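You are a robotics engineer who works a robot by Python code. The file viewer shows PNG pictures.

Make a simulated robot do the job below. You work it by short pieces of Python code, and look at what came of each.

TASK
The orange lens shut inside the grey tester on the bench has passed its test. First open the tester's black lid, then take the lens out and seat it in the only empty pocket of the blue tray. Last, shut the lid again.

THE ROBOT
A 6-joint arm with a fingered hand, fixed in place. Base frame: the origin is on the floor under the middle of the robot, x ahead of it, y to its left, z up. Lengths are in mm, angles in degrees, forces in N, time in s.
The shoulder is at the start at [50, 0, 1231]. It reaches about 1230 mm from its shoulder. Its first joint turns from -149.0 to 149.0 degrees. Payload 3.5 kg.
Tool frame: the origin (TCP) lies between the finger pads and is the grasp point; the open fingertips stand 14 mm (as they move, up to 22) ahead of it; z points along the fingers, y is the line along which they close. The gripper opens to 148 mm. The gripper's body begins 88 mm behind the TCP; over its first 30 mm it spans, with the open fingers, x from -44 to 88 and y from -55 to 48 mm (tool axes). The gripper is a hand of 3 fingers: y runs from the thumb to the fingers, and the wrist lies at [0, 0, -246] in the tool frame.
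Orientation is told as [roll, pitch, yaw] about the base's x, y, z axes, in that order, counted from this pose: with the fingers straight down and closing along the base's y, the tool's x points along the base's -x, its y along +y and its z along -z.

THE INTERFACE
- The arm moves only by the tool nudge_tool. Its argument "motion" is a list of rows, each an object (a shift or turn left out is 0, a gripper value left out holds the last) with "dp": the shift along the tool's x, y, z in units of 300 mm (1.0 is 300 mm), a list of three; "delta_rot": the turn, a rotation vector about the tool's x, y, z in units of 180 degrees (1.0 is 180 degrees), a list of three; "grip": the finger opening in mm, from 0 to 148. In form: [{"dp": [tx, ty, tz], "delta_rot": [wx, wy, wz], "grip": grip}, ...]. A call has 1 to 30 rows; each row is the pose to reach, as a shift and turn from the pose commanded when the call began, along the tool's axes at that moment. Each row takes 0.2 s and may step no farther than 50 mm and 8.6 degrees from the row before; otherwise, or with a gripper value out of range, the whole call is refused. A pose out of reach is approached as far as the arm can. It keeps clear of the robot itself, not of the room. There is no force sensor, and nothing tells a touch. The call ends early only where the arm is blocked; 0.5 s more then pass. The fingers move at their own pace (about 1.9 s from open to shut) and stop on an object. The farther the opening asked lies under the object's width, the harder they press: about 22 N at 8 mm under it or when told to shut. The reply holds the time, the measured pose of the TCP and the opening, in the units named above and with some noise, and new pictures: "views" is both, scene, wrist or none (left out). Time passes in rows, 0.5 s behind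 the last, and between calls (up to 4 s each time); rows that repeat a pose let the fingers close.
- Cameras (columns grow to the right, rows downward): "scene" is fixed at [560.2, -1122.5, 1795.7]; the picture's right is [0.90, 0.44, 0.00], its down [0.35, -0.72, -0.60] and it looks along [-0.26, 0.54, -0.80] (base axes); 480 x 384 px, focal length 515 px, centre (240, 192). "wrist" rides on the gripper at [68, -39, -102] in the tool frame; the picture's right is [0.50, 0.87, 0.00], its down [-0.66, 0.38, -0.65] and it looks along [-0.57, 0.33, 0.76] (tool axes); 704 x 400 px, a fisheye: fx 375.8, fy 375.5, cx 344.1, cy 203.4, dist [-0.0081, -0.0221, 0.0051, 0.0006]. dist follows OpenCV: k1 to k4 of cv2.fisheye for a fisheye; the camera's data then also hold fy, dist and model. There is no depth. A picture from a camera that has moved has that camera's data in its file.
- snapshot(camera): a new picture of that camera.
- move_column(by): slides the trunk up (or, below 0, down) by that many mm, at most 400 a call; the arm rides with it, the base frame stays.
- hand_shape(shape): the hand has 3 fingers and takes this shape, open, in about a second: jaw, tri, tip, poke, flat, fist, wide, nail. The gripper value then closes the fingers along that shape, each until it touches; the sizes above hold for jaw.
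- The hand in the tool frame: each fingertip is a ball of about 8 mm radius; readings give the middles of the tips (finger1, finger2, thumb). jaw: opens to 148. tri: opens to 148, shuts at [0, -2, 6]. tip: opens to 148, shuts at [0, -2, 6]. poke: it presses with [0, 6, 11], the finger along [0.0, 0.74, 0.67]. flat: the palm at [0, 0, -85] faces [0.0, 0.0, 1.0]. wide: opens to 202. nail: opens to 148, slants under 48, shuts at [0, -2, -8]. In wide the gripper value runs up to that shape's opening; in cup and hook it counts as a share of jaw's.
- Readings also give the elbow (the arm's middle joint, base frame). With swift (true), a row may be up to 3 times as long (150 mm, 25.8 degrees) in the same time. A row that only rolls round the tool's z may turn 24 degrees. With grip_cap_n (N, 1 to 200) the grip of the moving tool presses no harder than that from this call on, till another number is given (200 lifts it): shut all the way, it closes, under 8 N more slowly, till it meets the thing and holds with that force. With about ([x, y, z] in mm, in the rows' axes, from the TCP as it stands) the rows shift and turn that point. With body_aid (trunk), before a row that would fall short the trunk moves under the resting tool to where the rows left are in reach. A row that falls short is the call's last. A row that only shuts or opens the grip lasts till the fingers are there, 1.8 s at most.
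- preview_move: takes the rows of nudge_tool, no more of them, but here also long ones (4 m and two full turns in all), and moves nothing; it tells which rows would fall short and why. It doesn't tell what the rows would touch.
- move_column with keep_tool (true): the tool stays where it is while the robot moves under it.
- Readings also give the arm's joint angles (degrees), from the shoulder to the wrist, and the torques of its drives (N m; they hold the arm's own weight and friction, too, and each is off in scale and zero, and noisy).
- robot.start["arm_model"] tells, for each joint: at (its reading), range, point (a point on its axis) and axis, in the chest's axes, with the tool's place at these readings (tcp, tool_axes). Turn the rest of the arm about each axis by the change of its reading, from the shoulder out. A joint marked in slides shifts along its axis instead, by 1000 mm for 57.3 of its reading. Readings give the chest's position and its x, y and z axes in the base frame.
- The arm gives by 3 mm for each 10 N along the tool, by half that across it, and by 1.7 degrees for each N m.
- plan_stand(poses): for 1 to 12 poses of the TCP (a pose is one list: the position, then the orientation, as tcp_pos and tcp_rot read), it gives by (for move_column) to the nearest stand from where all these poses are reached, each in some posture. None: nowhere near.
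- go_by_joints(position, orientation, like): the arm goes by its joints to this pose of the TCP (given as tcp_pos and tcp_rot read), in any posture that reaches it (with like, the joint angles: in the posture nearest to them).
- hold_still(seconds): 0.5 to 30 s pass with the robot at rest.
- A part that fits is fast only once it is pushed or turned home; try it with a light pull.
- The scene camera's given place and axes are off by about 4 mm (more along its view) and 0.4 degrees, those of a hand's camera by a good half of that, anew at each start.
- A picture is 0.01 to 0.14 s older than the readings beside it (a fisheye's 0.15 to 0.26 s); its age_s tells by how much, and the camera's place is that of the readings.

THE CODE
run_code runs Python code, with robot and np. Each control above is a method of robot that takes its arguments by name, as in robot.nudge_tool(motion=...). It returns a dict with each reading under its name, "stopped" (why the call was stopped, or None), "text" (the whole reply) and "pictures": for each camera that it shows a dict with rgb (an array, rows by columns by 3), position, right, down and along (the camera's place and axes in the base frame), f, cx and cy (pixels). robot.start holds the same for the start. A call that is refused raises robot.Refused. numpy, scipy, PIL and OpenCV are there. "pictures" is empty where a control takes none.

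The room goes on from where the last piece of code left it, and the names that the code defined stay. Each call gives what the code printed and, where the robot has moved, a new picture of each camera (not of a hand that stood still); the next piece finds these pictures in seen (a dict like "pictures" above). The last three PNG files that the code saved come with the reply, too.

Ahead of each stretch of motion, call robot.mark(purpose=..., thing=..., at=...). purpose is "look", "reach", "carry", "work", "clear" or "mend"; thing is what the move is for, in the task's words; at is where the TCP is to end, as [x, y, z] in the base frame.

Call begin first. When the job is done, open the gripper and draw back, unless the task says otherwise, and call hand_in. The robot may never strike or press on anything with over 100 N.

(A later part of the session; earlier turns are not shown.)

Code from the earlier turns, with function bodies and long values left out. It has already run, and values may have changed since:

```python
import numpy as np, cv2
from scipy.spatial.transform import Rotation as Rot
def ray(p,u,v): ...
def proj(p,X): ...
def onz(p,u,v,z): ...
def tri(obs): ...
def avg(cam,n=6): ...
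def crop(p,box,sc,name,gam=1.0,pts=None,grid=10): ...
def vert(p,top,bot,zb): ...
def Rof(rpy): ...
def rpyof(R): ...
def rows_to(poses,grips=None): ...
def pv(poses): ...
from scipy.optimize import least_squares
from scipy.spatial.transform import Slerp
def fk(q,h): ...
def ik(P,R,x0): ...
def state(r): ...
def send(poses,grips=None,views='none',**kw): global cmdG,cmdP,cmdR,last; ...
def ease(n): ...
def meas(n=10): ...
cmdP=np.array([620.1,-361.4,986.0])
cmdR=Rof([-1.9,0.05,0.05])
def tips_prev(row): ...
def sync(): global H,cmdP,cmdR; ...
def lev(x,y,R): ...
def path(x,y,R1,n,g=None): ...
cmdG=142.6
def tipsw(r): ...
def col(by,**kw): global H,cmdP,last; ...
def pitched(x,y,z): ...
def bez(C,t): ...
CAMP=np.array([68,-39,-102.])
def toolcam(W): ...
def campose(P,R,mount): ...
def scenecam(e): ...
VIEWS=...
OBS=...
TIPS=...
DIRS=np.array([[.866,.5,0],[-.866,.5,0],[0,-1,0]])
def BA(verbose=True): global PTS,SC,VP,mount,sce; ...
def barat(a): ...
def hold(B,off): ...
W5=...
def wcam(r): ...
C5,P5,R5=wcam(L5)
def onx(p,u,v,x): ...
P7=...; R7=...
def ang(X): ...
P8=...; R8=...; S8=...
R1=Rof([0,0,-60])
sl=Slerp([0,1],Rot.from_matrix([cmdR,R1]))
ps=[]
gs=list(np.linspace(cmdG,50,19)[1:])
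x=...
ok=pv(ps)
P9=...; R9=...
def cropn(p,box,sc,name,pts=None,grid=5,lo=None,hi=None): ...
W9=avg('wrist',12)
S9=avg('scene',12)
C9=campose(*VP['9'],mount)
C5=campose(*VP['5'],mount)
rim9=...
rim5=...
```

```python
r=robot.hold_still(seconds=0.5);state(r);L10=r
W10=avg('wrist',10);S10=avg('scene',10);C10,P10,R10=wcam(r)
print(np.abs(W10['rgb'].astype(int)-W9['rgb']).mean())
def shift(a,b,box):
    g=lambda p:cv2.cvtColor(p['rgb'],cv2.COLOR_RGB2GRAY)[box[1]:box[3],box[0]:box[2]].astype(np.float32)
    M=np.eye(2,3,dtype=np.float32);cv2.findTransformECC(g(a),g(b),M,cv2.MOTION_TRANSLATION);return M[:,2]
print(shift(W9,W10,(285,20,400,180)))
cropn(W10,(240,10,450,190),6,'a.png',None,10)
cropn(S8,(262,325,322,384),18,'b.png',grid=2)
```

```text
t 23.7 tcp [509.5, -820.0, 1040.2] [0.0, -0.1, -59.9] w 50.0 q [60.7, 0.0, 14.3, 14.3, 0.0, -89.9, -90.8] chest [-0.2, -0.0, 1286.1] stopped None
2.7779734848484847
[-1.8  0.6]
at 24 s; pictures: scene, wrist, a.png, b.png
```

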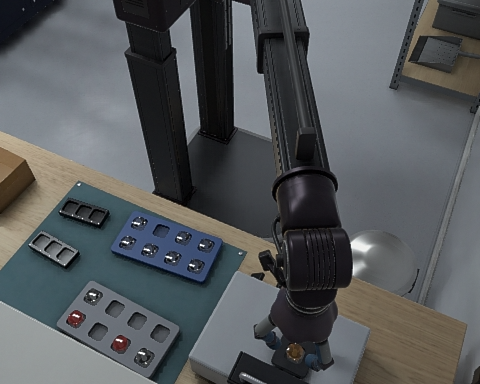

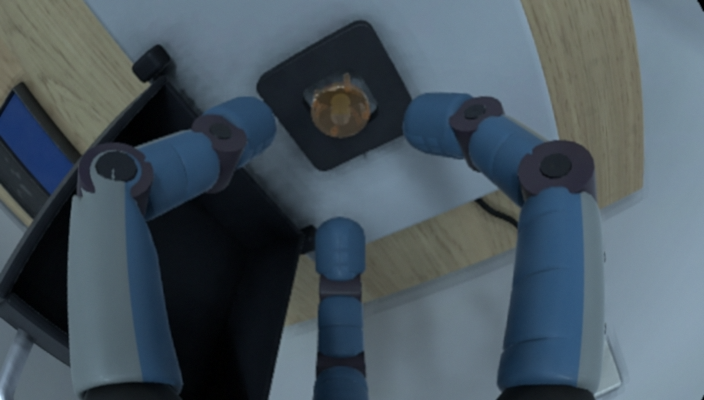

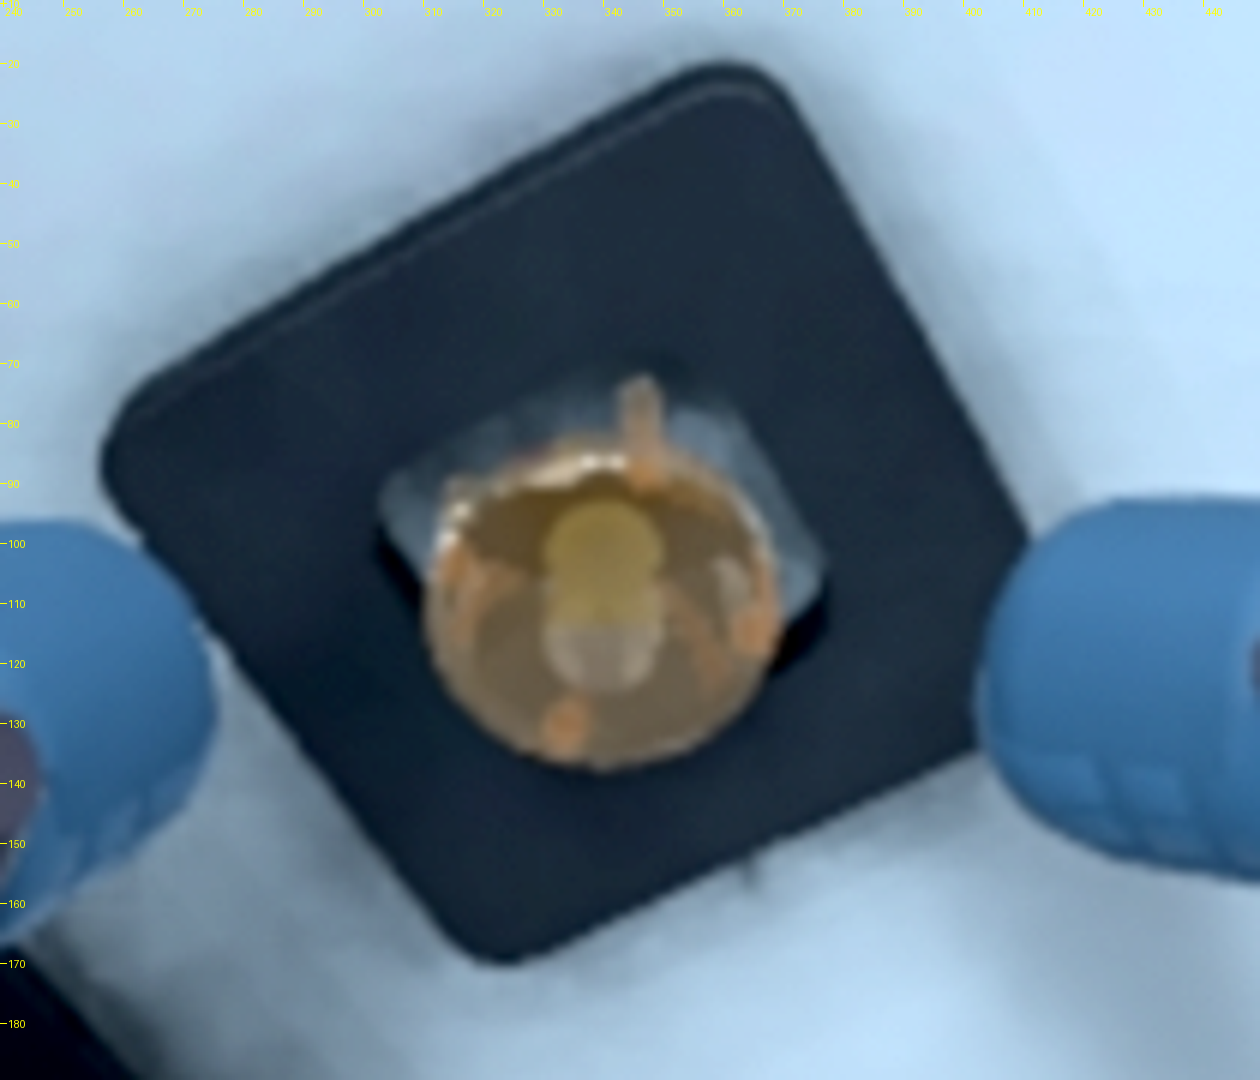

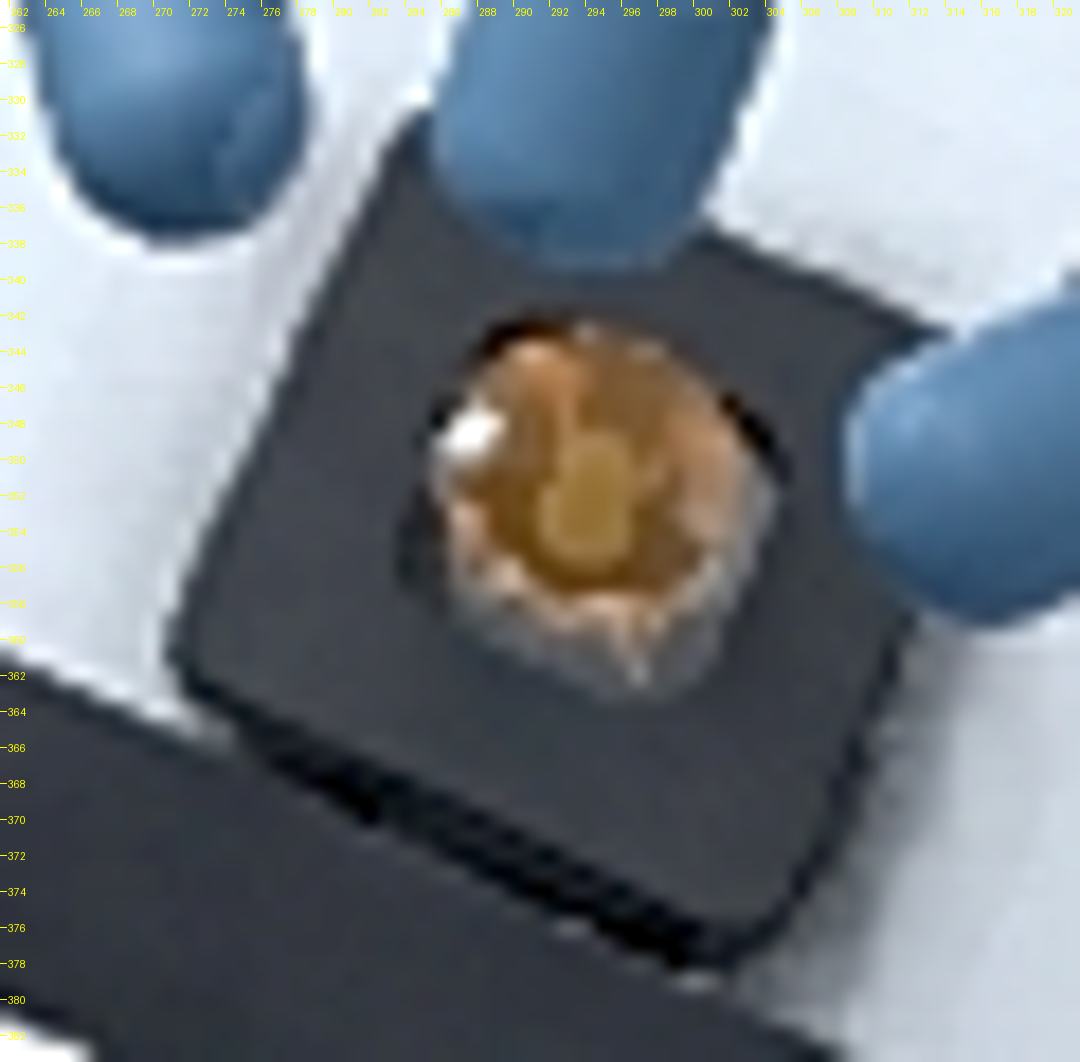

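```python
for k in ['l135','l45','l-45','l-135','f135']: OBS.pop(k)
VIEWS.pop('9');VIEWS['10']=(P10,rpyof(R10))
OBS['leg135']={'S':(291,344.3),'10':(346.5,89.5)}
OBS['lensc']={'S':(294.2,350.9),'10':(339.3,111.5)}
for k in ['rim5','top5','h5','hinge']: OBS.pop(k)
VIEWS.pop('5');VIEWS.pop('7')
BA()
C10=campose(*VP['10'],mount)
E=[(C10,0,0,0,[(265,77),(308,50.5),(350,27.5)]),(C10,0,0,1,[(265,72),(308,45),(352,22)]),(C10,1,2,0,[(262,99),(287,132),(313,164)]),(C10,0,1,0,[(330,168),(364,152),(400,135.5)]),(C10,1,3,0,[(372,29),(410,98)]),
(SC,0,0,0,[(283,333),(271,359)]),(SC,1,3,0,[(302,337.5),(312,342)]),(SC,1,2,0,[(274,363),(299,375.5)]),(SC,1,2,1,[(274,365.7),(298,378)]),(SC,0,1,0,[(311.5,361),(306,373)])]
def f(p): return [onz(C,u,v,p[4+zi])[ax]-p[i] for C,ax,i,zi,uv in E for u,v in uv]
o=least_squares(f,[480,540,-850,-790,980,972]);print(o.x,o.fun)
rim10=[(310,111),(312.3,121),(318,130),(328,136),(339.5,138),(350,136),(359,131.5),(366,123),(368.7,112),(366,98)]
for z in (987,990,993):
    X=np.array([onz(C10,u,v,z)[:2] for u,v in rim10]);o=least_squares(lambda p:np.hypot(*(X-p[:2]).T)-p[2],[510,-820,13]);print(z,o.x,o.fun.std().round(2),onz(SC,294.2,350.9,z))
def onvert(C,u,v,xy):
    o,d=ray(C,u,v);t=((np.array(xy)-o[:2])@d[:2])/(d[:2]@d[:2]);return o+d*t
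print('foot',onvert(C10,346.5,75.5,PTS['leg135'][:2]))
```

```text
hL [ 471.8 -732.8 1009.1] [-0.8  0.2  0.2 -0.1 -0.4 -0.2  0.1  0.5]
hR [ 548.2 -731.8 1010.1] [-0.1  0.   0.4  0.4 -0.2 -0.1 -0.1 -0.1]
rootL [ 470.3 -761.6 1007.3] [-0.4  0.2  0.2 -0.1]
lidFR [ 569.1 -761.4 1020.8] [ 0.4 -0.2  0.1 -0.1 -0.  -0.4]
lidBR [ 571.9 -884.5 1018.5] [-0.1 -0.2  0.1  0.1]
bodyFR [ 606.2 -723.1  971.7] [-0.1  0.1  0.6  0.2  0.  -0.1 -0.4  0.2]
zero [ 448.7 -719.6  961.6] [-0.6  0.6  0.1 -0.   0.2 -0.3]
one [ 434.5 -719.7  961.4] [-0.1 -0.1 -0.2  0.7  0.3 -0.3]
knobB [ 454.8 -693.2  926.6] [-0.2  0.2 -0.1  0.1  0.2 -0.2]
knobT [ 429.4 -693.1  941.9] [-1.3 -0.2  0.1 -0.3 -0.1  0.3 -0.2  0.4]
mat [ 339.6 -640.2  899.9] [ 0.   0.  -0.1  0.   0.2 -0.1]
screw [ 329.3 -649.7  900.7] [ 0.   0.   0.1 -0.1]
bench [ 768.2 -599.5  896.9] [ 0.  -0.   0.  -0.2]
disp [ 603.7 -721.6  949.8] [ 0.   0.1 -0.  -0.1]
h8 [ 471.1 -929.8 1129.7] [ 0.1  0.   0.1 -0.2]
top8 [ 450.9 -937.1 1100.1] [-0.2 -0.1 -0.1  0.2]
leg135 [ 501.6 -812.5  991.2] [ 0.4 -0.1 -0.3 -0.1]
lensc [ 509.6 -820.6  990.9] [-0.1  0.   0.1  0.1]
tips 0 [-0.1 -0.3  0.4 -0.1  0.1  0.7]
   w [ 2.2  0.7  0.7 -2.4  0.   0. ]
tips 1 [ 0.6 -0.2 -0.7 -0.7  0.2  0.4]
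   w [-0.3  0.9  0.6 -1.3 -1.2 -1.6]
tips 2 [ 0.5 -0.1 -0.4  0.1 -0.2  0.4]
tips 8 [ 0.5 -0.2  0.4 -0.   0.   0.2]
   w [ 1.7  1.1  1.1 -1.3 -0.3 -2.2]
mount [-0.98, 2.68, 0.76, -0.05, -0.14, 0.28] scene [2.74, 0.94, 1.31, 0.26, 0.22, 0.19] tip [ 2.8 -0.2] cost 14.442831867981134
sd [0.72, 0.67, 1.47, 0.2, 0.21, 0.25, 2.49, 2.19, 3.45, 0.17, 0.2, 0.14, 0.44, 1.39] [0.6 1.2 1.3 0.7 1.2 1.1]
[ 480.6  539.6 -850.2 -790.7  982.1  971. ] [-0.3 -0.5 -0.3  0.  -0.4  0.3 -0.4 -0.6 -0.1 -0.3 -0.2  0.   0.3  0.1  0.6  0.5 -0.2 -0.1  0.8  0.1  0.6 -0.5  0.6 -0.2]
987 [ 511.7 -821.9   13.6] 0.2 [ 509.6 -819.1  987. ]
990 [ 510.4 -821.1   13.4] 0.2 [ 509.8 -820.2  990. ]
993 [ 509.1 -820.2   13.1] 0.19 [ 510.  -821.3  993. ]
foot [ 501.7 -812.3  974.6]
at 24 s; pictures: none, as the robot has not moved
```

```python
robot.mark(purpose='reach',thing="the orange lens",at=[510.1,-820.6,995.7])
r=send([lev(510.1,-820.6,R1)],[38])
r=col(-44.6);print(r['fingertips'],r['joint torques'])
W11=avg('wrist',6);S11=avg('scene',4);L11=r
cropn(W11,(230,70,450,270),5,'a.png',None,10)
```

```text
t 24.9 tcp [509.5, -820.1, 1040.1] [0.0, -0.1, -59.9] w 37.4 q [60.7, 0.0, 14.3, 14.3, 0.0, -89.9, -90.8] chest [-0.2, -0.0, 1286.1] stopped None
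err [-0.6  0.5 -0.4] [-0.1 -0.1  0.1]
t 25.8 tcp [510.0, -819.1, 996.3] [0.0, -0.2, -59.9] w 39.6 q [60.7, 0.0, 14.3, 14.3, 0.0, -89.9, -90.8] chest [-1.0, 1.0, 1241.0] stopped None
cmd [ 509.8 -820.7  996.2] [0.0, 0.0, -60.01] H 1241.77
[[21.6, 13.1, 4.8], [-23.9, 12.7, 5.7], [-0.7, -26.3, 4.9]] [0.37, 0.02, -0.49, -0.71, -0.08, -0.3, -0.01]
at 26 s; pictures: scene, wrist, a.png
```

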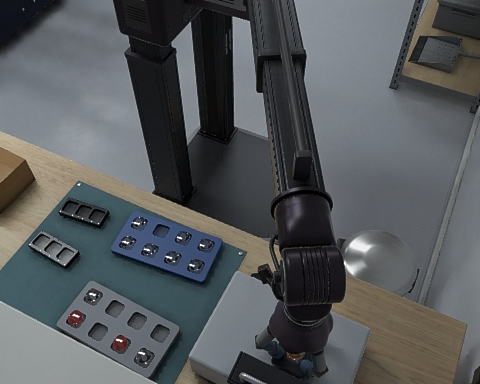

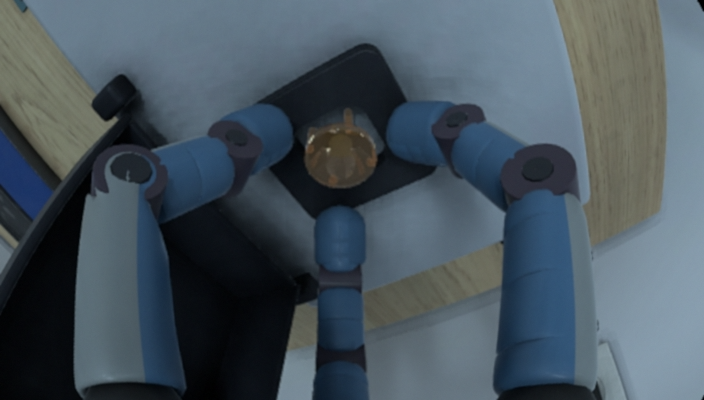

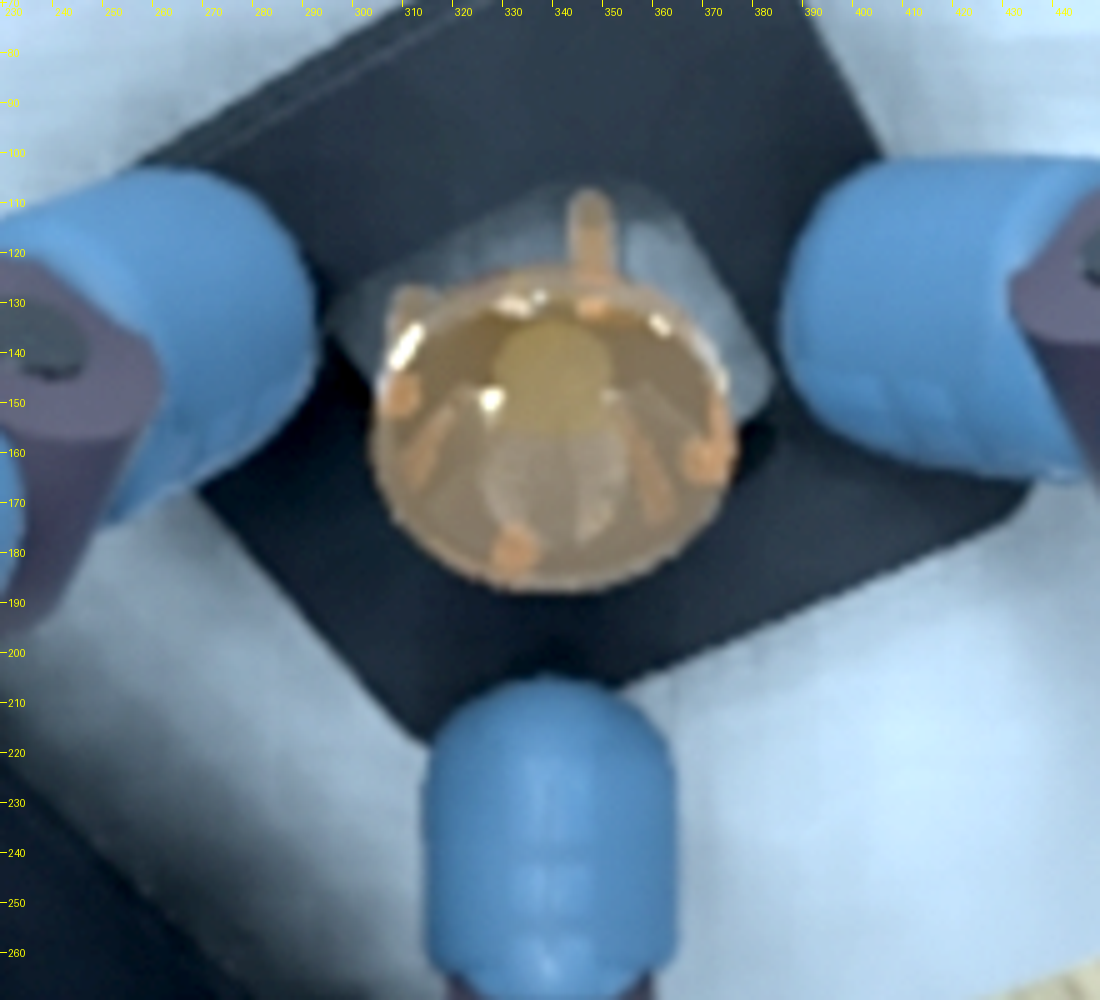

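```python
TC=campose(np.zeros(3),np.eye(3),mount)
def lensfit(rim,rad=13.3):
    def f(p):
        X=np.array([onz(TC,u,v,p[2])[:2] for u,v in rim]);return np.hypot(*(X-p[:2]).T)-rad
    o=least_squares(f,[0,0,6]);return o.x,o.fun.std().round(2)
print(lensfit([(303.3,158),(308,173),(320,183.5),(339.5,188),(358,184),(371,175),(377,159),(374,143)]))
robot.mark(purpose='reach',thing="the orange lens",at=list(map(float,cmdP)))
r=send([(cmdP,cmdR)],[0],grip_cap_n=8);print(r['fingertips'],r['joint torques'])
W12=avg('wrist',6);L12=r
cropn(W12,(230,70,450,270),5,'a.png',None,10)
```

```text
(array([ 1.2, -0.4,  9.5]), np.float64(0.14))
t 26.6 tcp [507.3, -820.6, 997.5] [-0.5, -0.2, -60.0] w 26.4 q [60.7, 0.0, 14.3, 14.3, -0.5, -89.9, -90.8] chest [-2.0, 0.9, 1241.2] stopped None
err [-2.5  0.1  1.3] [-0.4  0.3  0. ]
[[17.5, 11.4, 6.0], [-19.0, 12.0, 5.9], [-0.2, -22.6, 6.8]] [-4.14, 0.01, -1.1, -1.03, 1.12, -0.19, 0.05]
at 27 s; pictures: scene, wrist, a.png
```

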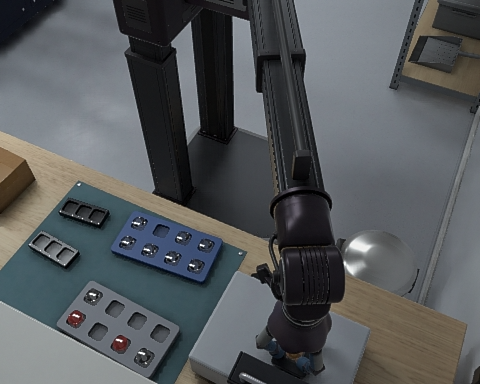

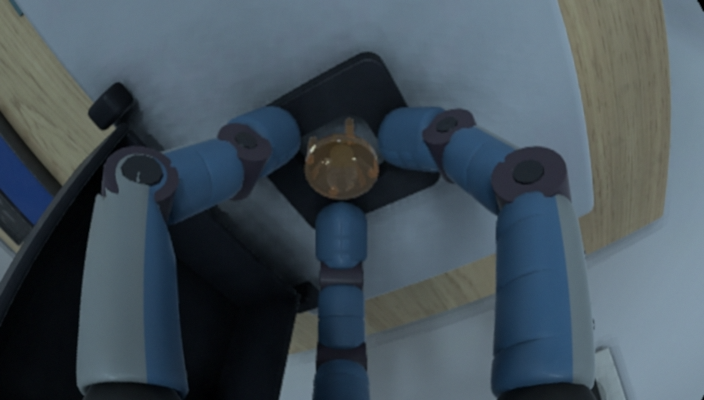

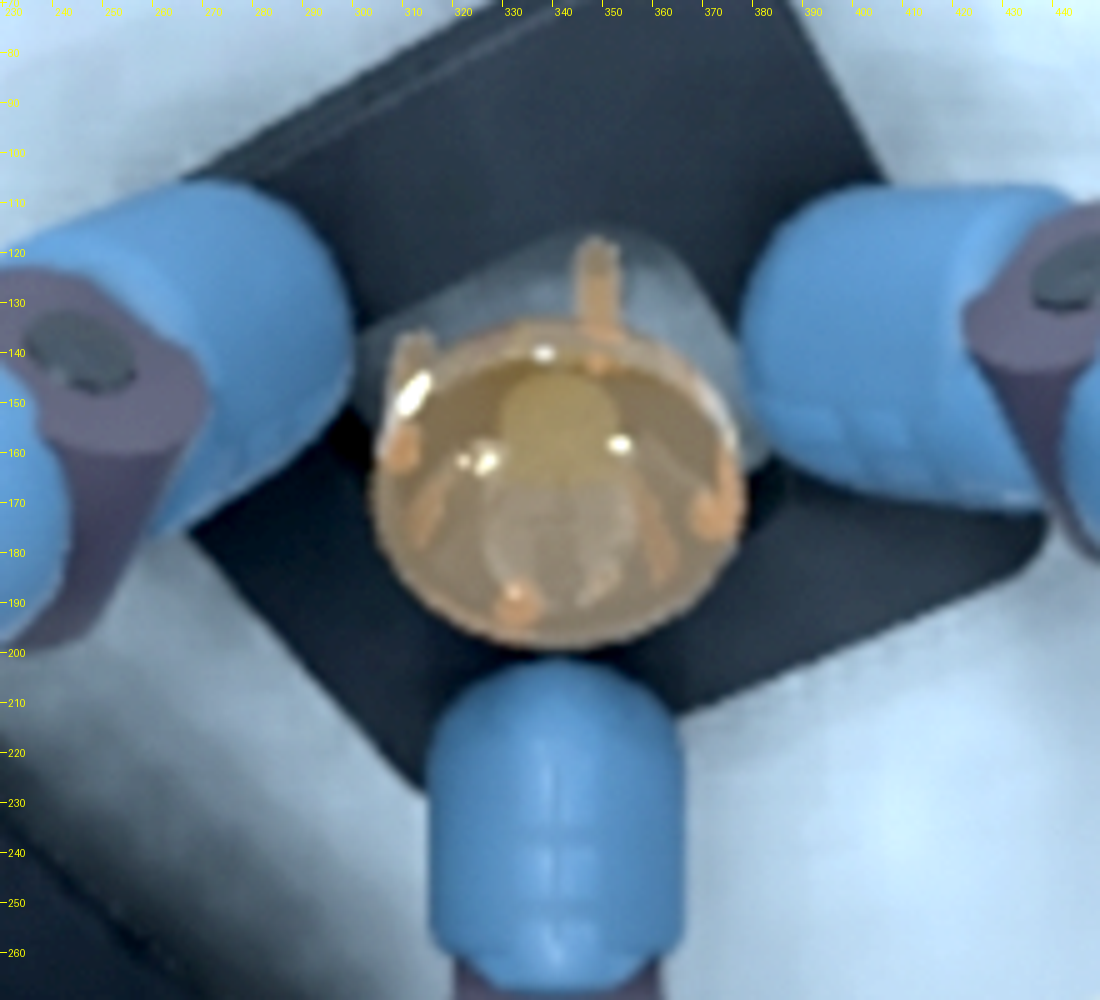

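```python
r=robot.hold_still(seconds=0.5);state(r);print(r['fingertips'],r['joint torques']);L13=r
W13=avg('wrist',6)
cropn(W13,(230,70,450,270),5,'a.png',None,10)
```

```text
t 27.1 tcp [508.1, -820.8, 997.3] [-0.5, -0.1, -60.0] w 23.2 q [60.7, 0.0, 14.3, 14.3, -0.5, -89.9, -90.8] chest [-1.8, 0.9, 1241.0] stopped None
[[17.2, 10.0, 6.0], [-18.0, 11.4, 6.0], [0.4, -17.8, 6.5]] [-3.16, 0.04, 1.43, 1.24, 0.83, 0.22, 0.01]
at 27 s; pictures: scene, wrist, a.png
```

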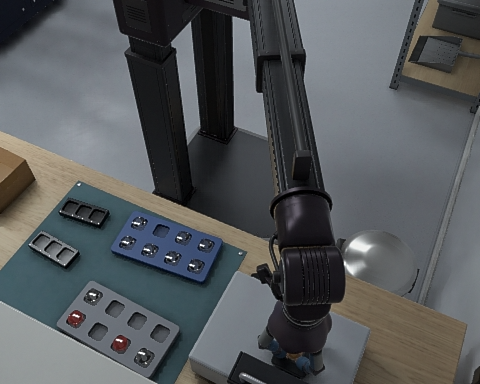

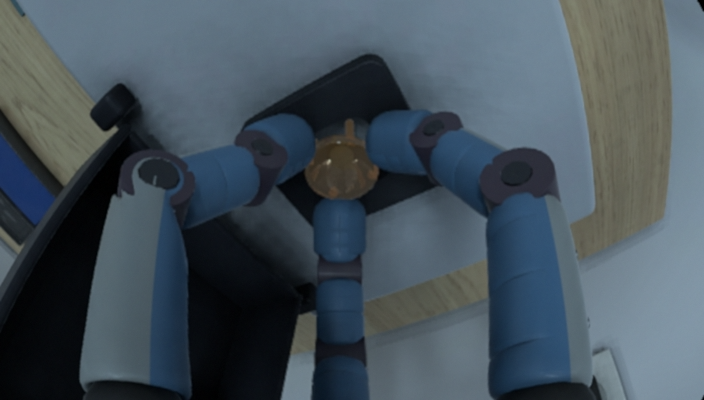

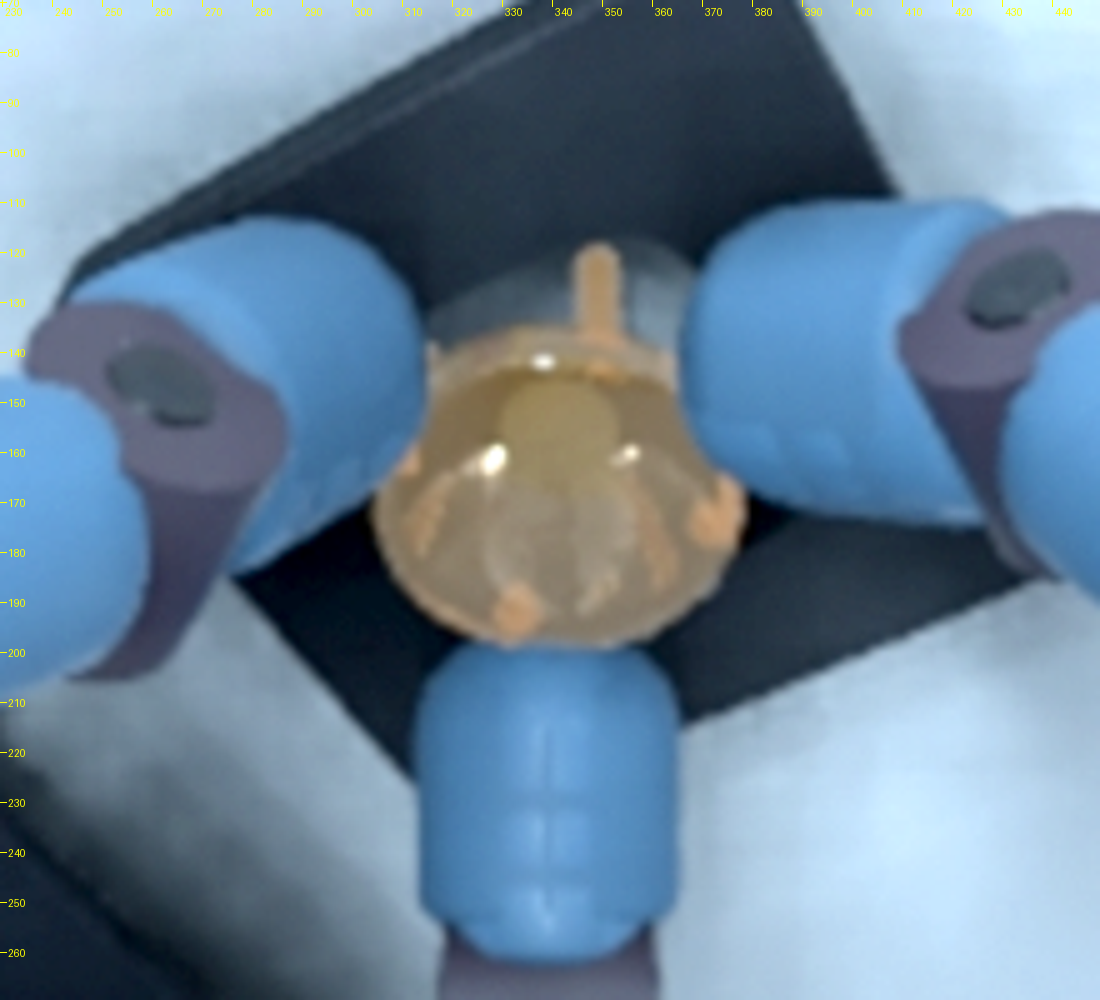

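```python
print(lensfit([(304,171),(308,184.5),(320,194.5),(341,199.5),(360,195),(372,186),(378.7,171)]))
robot.mark(purpose='carry',thing="the orange lens",at=[510.1,-820.6,1028.])
r=col(32);print(r['fingertips'],r['joint torques']);L14=r
W14=avg('wrist',6);S14=avg('scene',8)
cropn(W14,(230,70,450,270),5,'a.png',None,10)
cropn(S14,(100,200,230,290),10,'b.png',None,5)
```

```text
(array([-1.5,  1.4,  6.5]), np.float64(0.13))
t 28.1 tcp [510.4, -820.6, 1028.1] [0.0, -0.1, -59.9] w 22.7 q [60.7, 0.0, 14.3, 14.3, 0.0, -89.9, -90.8] chest [0.2, -0.1, 1274.2] stopped None
cmd [ 509.9 -820.6 1028.2] [0.0, 0.01, -60.01] H 1273.77
[[16.2, 9.4, 5.0], [-17.0, 10.2, 4.6], [0.2, -17.1, 5.6]] [0.28, 0.02, 0.16, 0.09, -0.02, -0.02, 0.0]
at 28 s; pictures: scene, wrist, a.png, b.png
```

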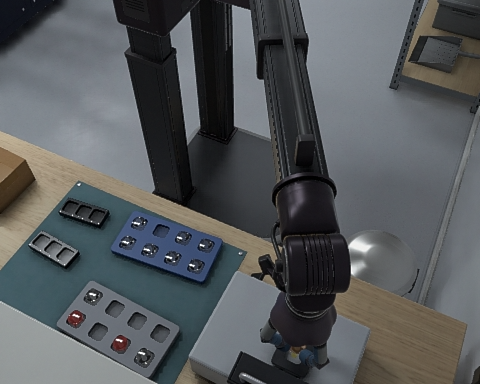

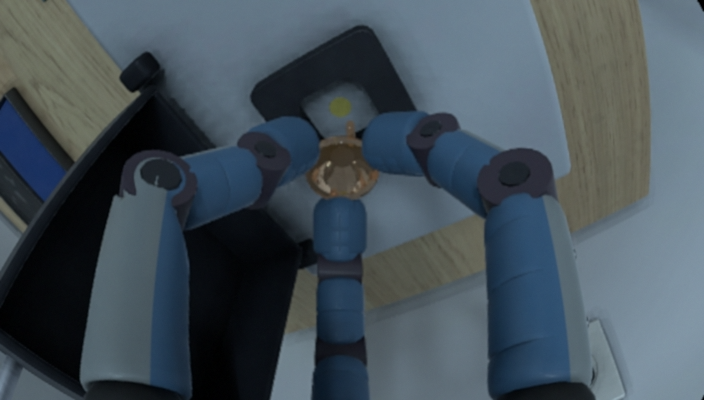

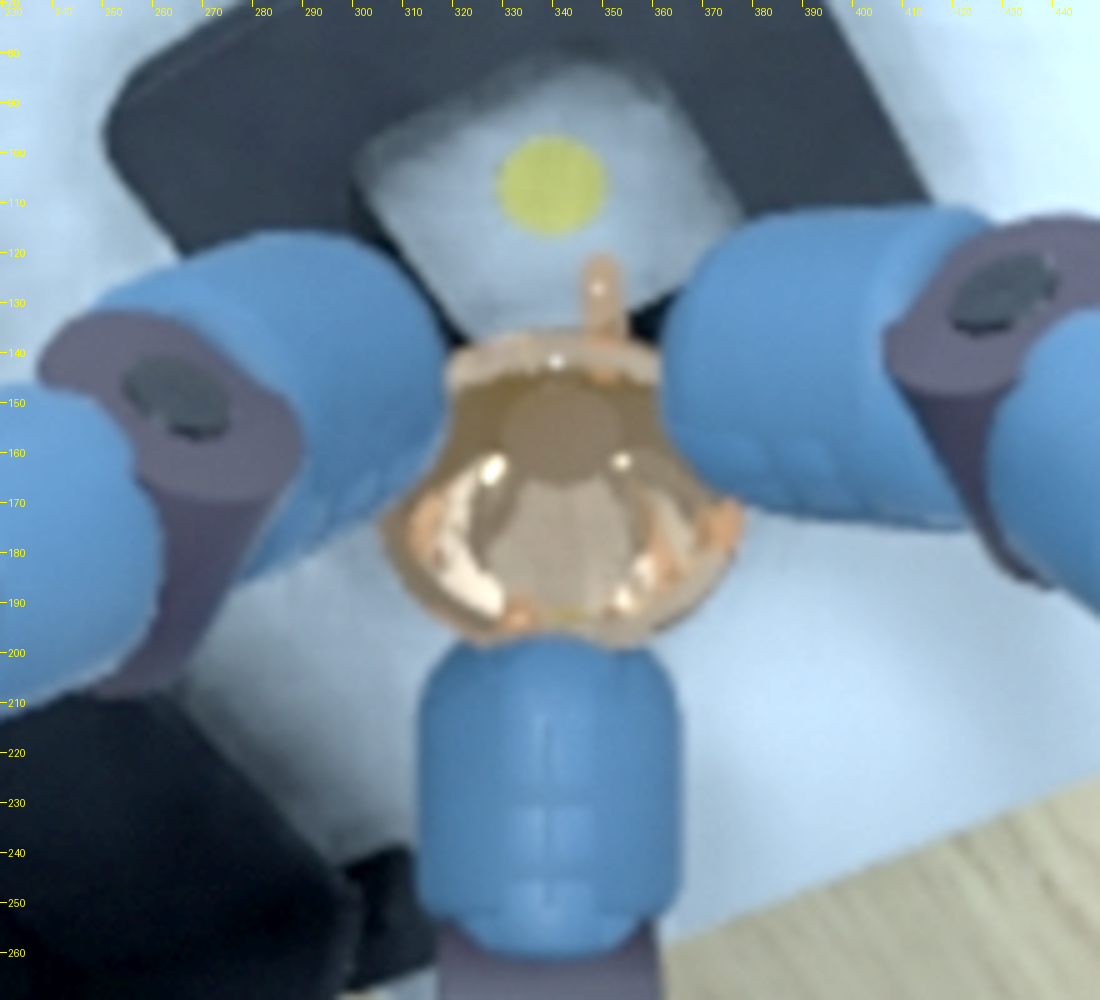

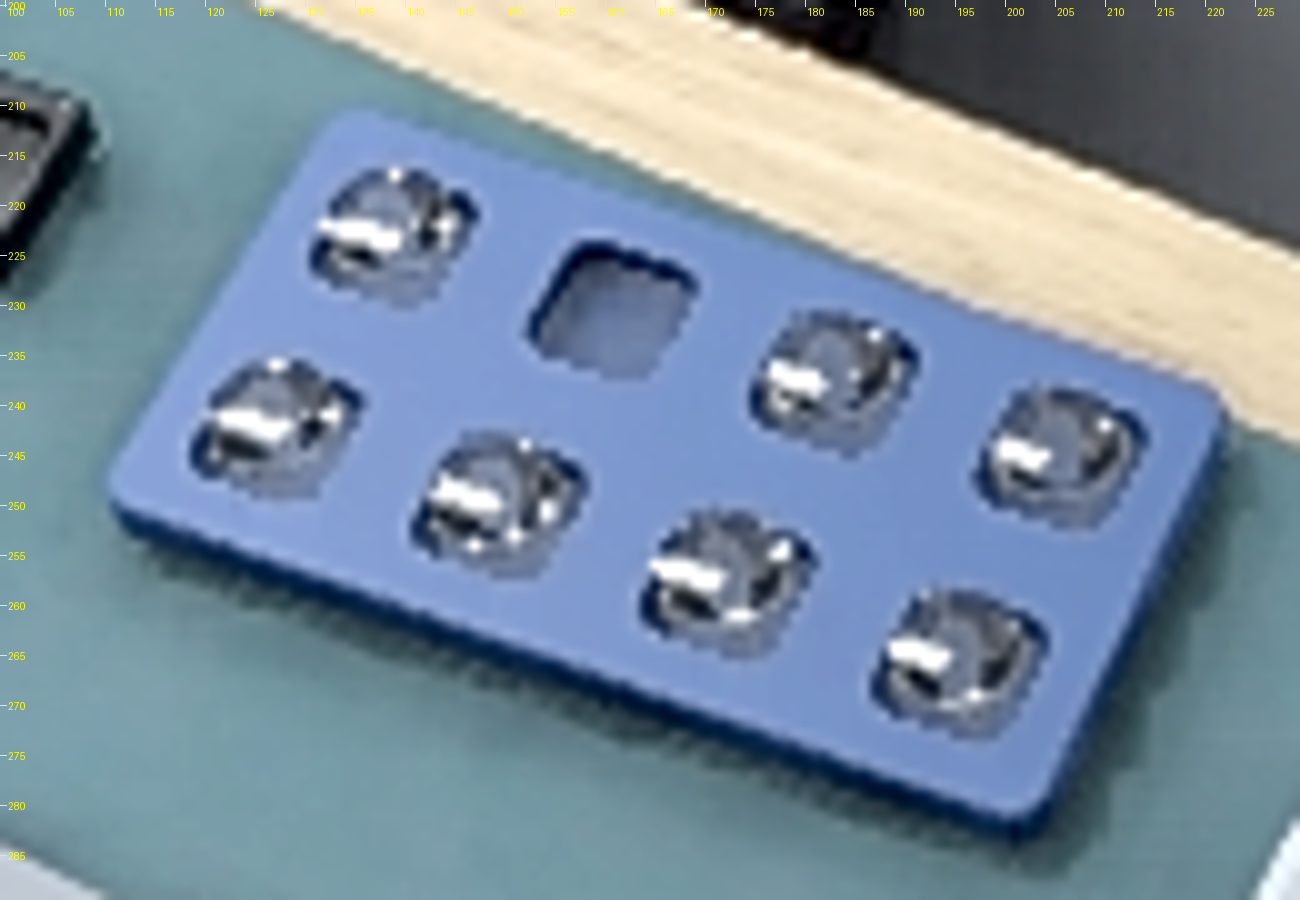

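```python
zt=911
PK=onz(SC,160.7,230.3,zt);A=onz(SC,135,210,zt);B=onz(SC,220,238,zt);A2=onz(SC,113,250,zt);B2=onz(SC,199,280,zt)
tyaw=np.degrees(np.arctan2(*((B-A)+(B2-A2))[[1,0]]));print(PK,tyaw)
loff=np.array([-1.3,1.3,6.5])
R2=Rof([0,0,-60+tyaw]);T=PK-R2@loff;print(T)
ps,_=path(T[0],T[1],R2,15);ok=pv(ps);print(ok)
if ok.startswith('every'):
    robot.mark(purpose='carry',thing="the orange lens to the blue tray's empty pocket",at=[float(T[0]),float(T[1]),926.])
    r=send(ps,[0]*len(ps));L15=r;W15=avg('wrist',4);S15=avg('scene',4);C15,P15,R15=wcam(r)
    r=col(-62);L16=r;W16=avg('wrist',6);S16=avg('scene',4);print(r['fingertips'])
    cropn(W15,(220,0,460,200),5,'a.png',[proj(C15,PK)],10)
    cropn(W16,(220,0,460,200),5,'b.png',[proj(wcam(r)[0],PK)],10)
```

```text
[ 163.3 -678.8  911. ] 5.209637765668567
[ 161.5 -678.5  917.5]
every row is in reach
t 31.6 tcp [161.5, -678.6, 1027.4] [0.0, -0.1, -55.1] w 22.7 q [80.7, 0.0, 7.1, 7.1, 0.1, -89.9, -115.7] chest [0.2, -0.3, 1274.1] stopped None
err [-0.  -0.1 -0.8] [-0.1 -0.1 -0.3]
t 32.9 tcp [161.6, -678.1, 966.8] [0.0, -0.1, -55.1] w 22.7 q [80.7, 0.0, 7.1, 7.1, 0.1, -90.0, -115.7] chest [0.3, 0.7, 1211.3] stopped None
cmd [ 161.5 -678.   966.2] [0.01, -0.0, -54.79] H 1211.77
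[[16.2, 9.4, 5.0], [-17.0, 10.2, 4.6], [0.2, -17.1, 5.6]]
at 33 s; pictures: scene, wrist, a.png, b.png
```

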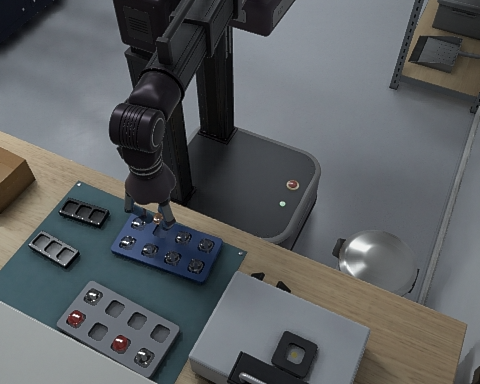

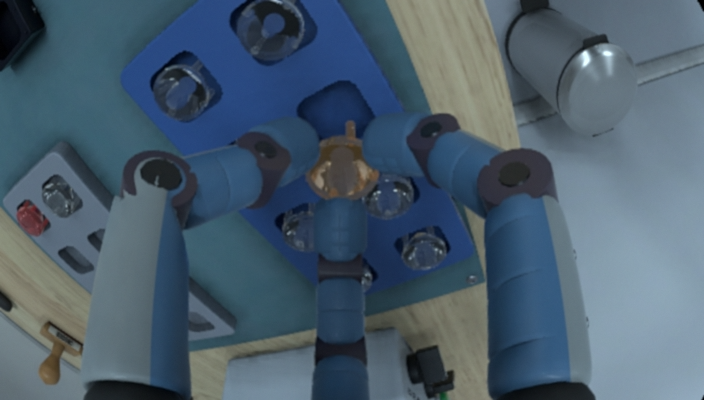

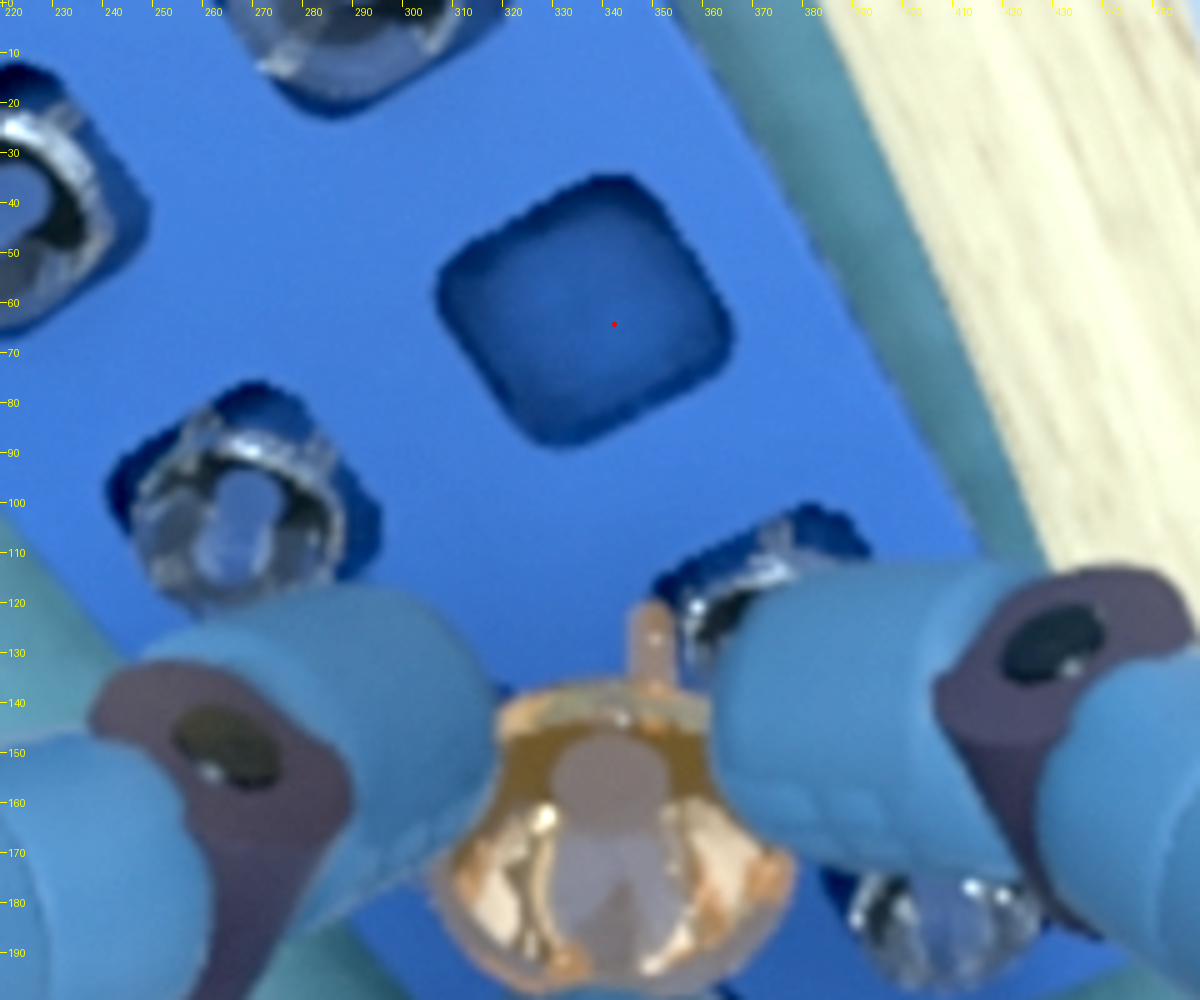

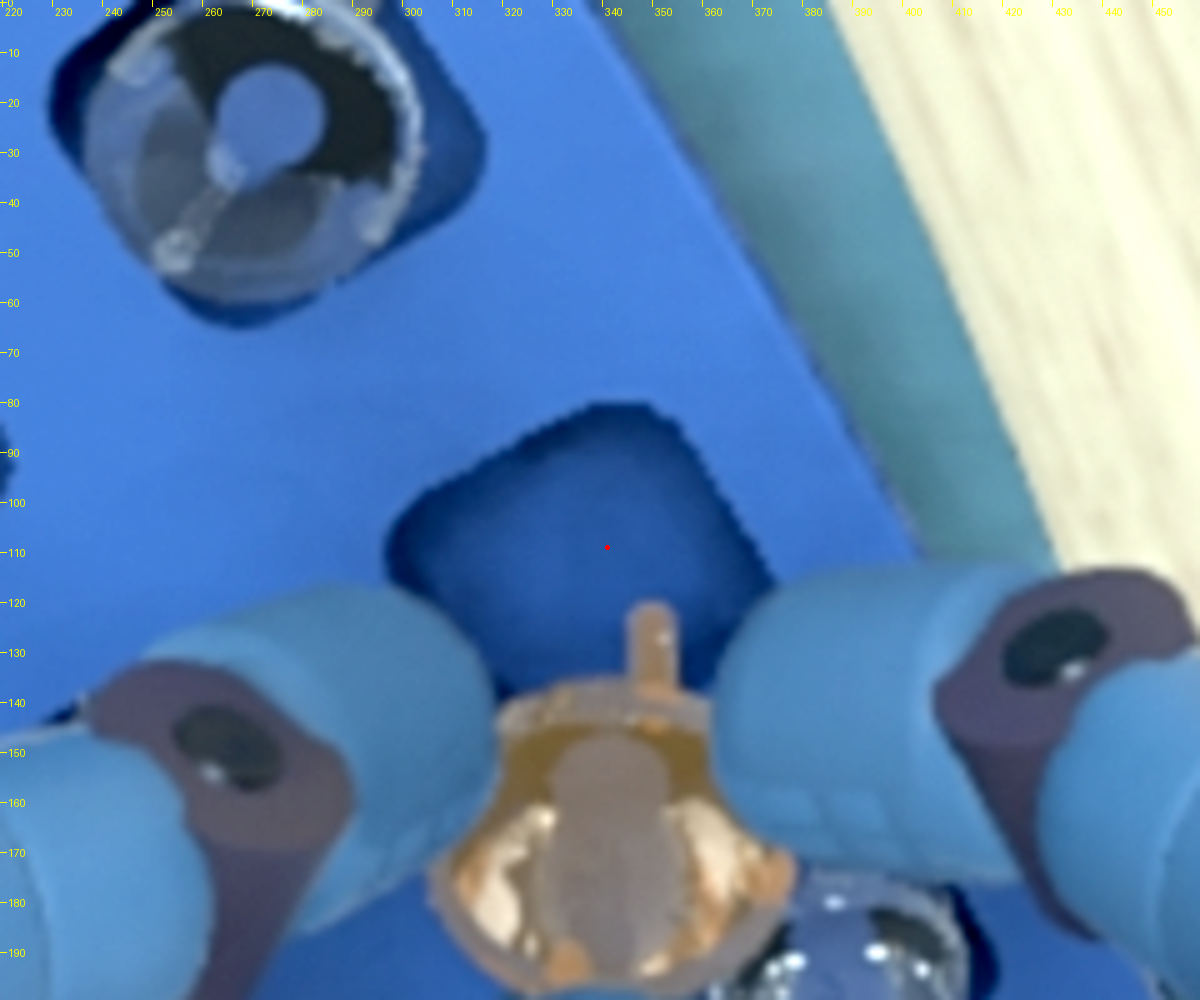

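```python
r=robot.hold_still(seconds=0.5);state(r);L17=r
W17=avg('wrist',10);S17=avg('scene',8);C17,P17,R17=wcam(r)
print(shift(W16,W17,(230,5,400,100)))
cropn(W17,(100,0,400,200),4,'a.png',None,10)
cropn(W17,(340,160,520,340),6,'b.png',None,10)
cropn(W17,(270,60,410,210),8,'c.png',None,5)
```

```text
t 33.4 tcp [161.6, -678.1, 966.8] [0.0, -0.1, -55.1] w 22.7 q [80.7, 0.0, 7.1, 7.1, 0.1, -90.0, -115.7] chest [0.3, 0.6, 1211.3] stopped None
[ 0.6 -0.2]
at 33 s; pictures: scene, wrist, a.png, b.png, c.png
```

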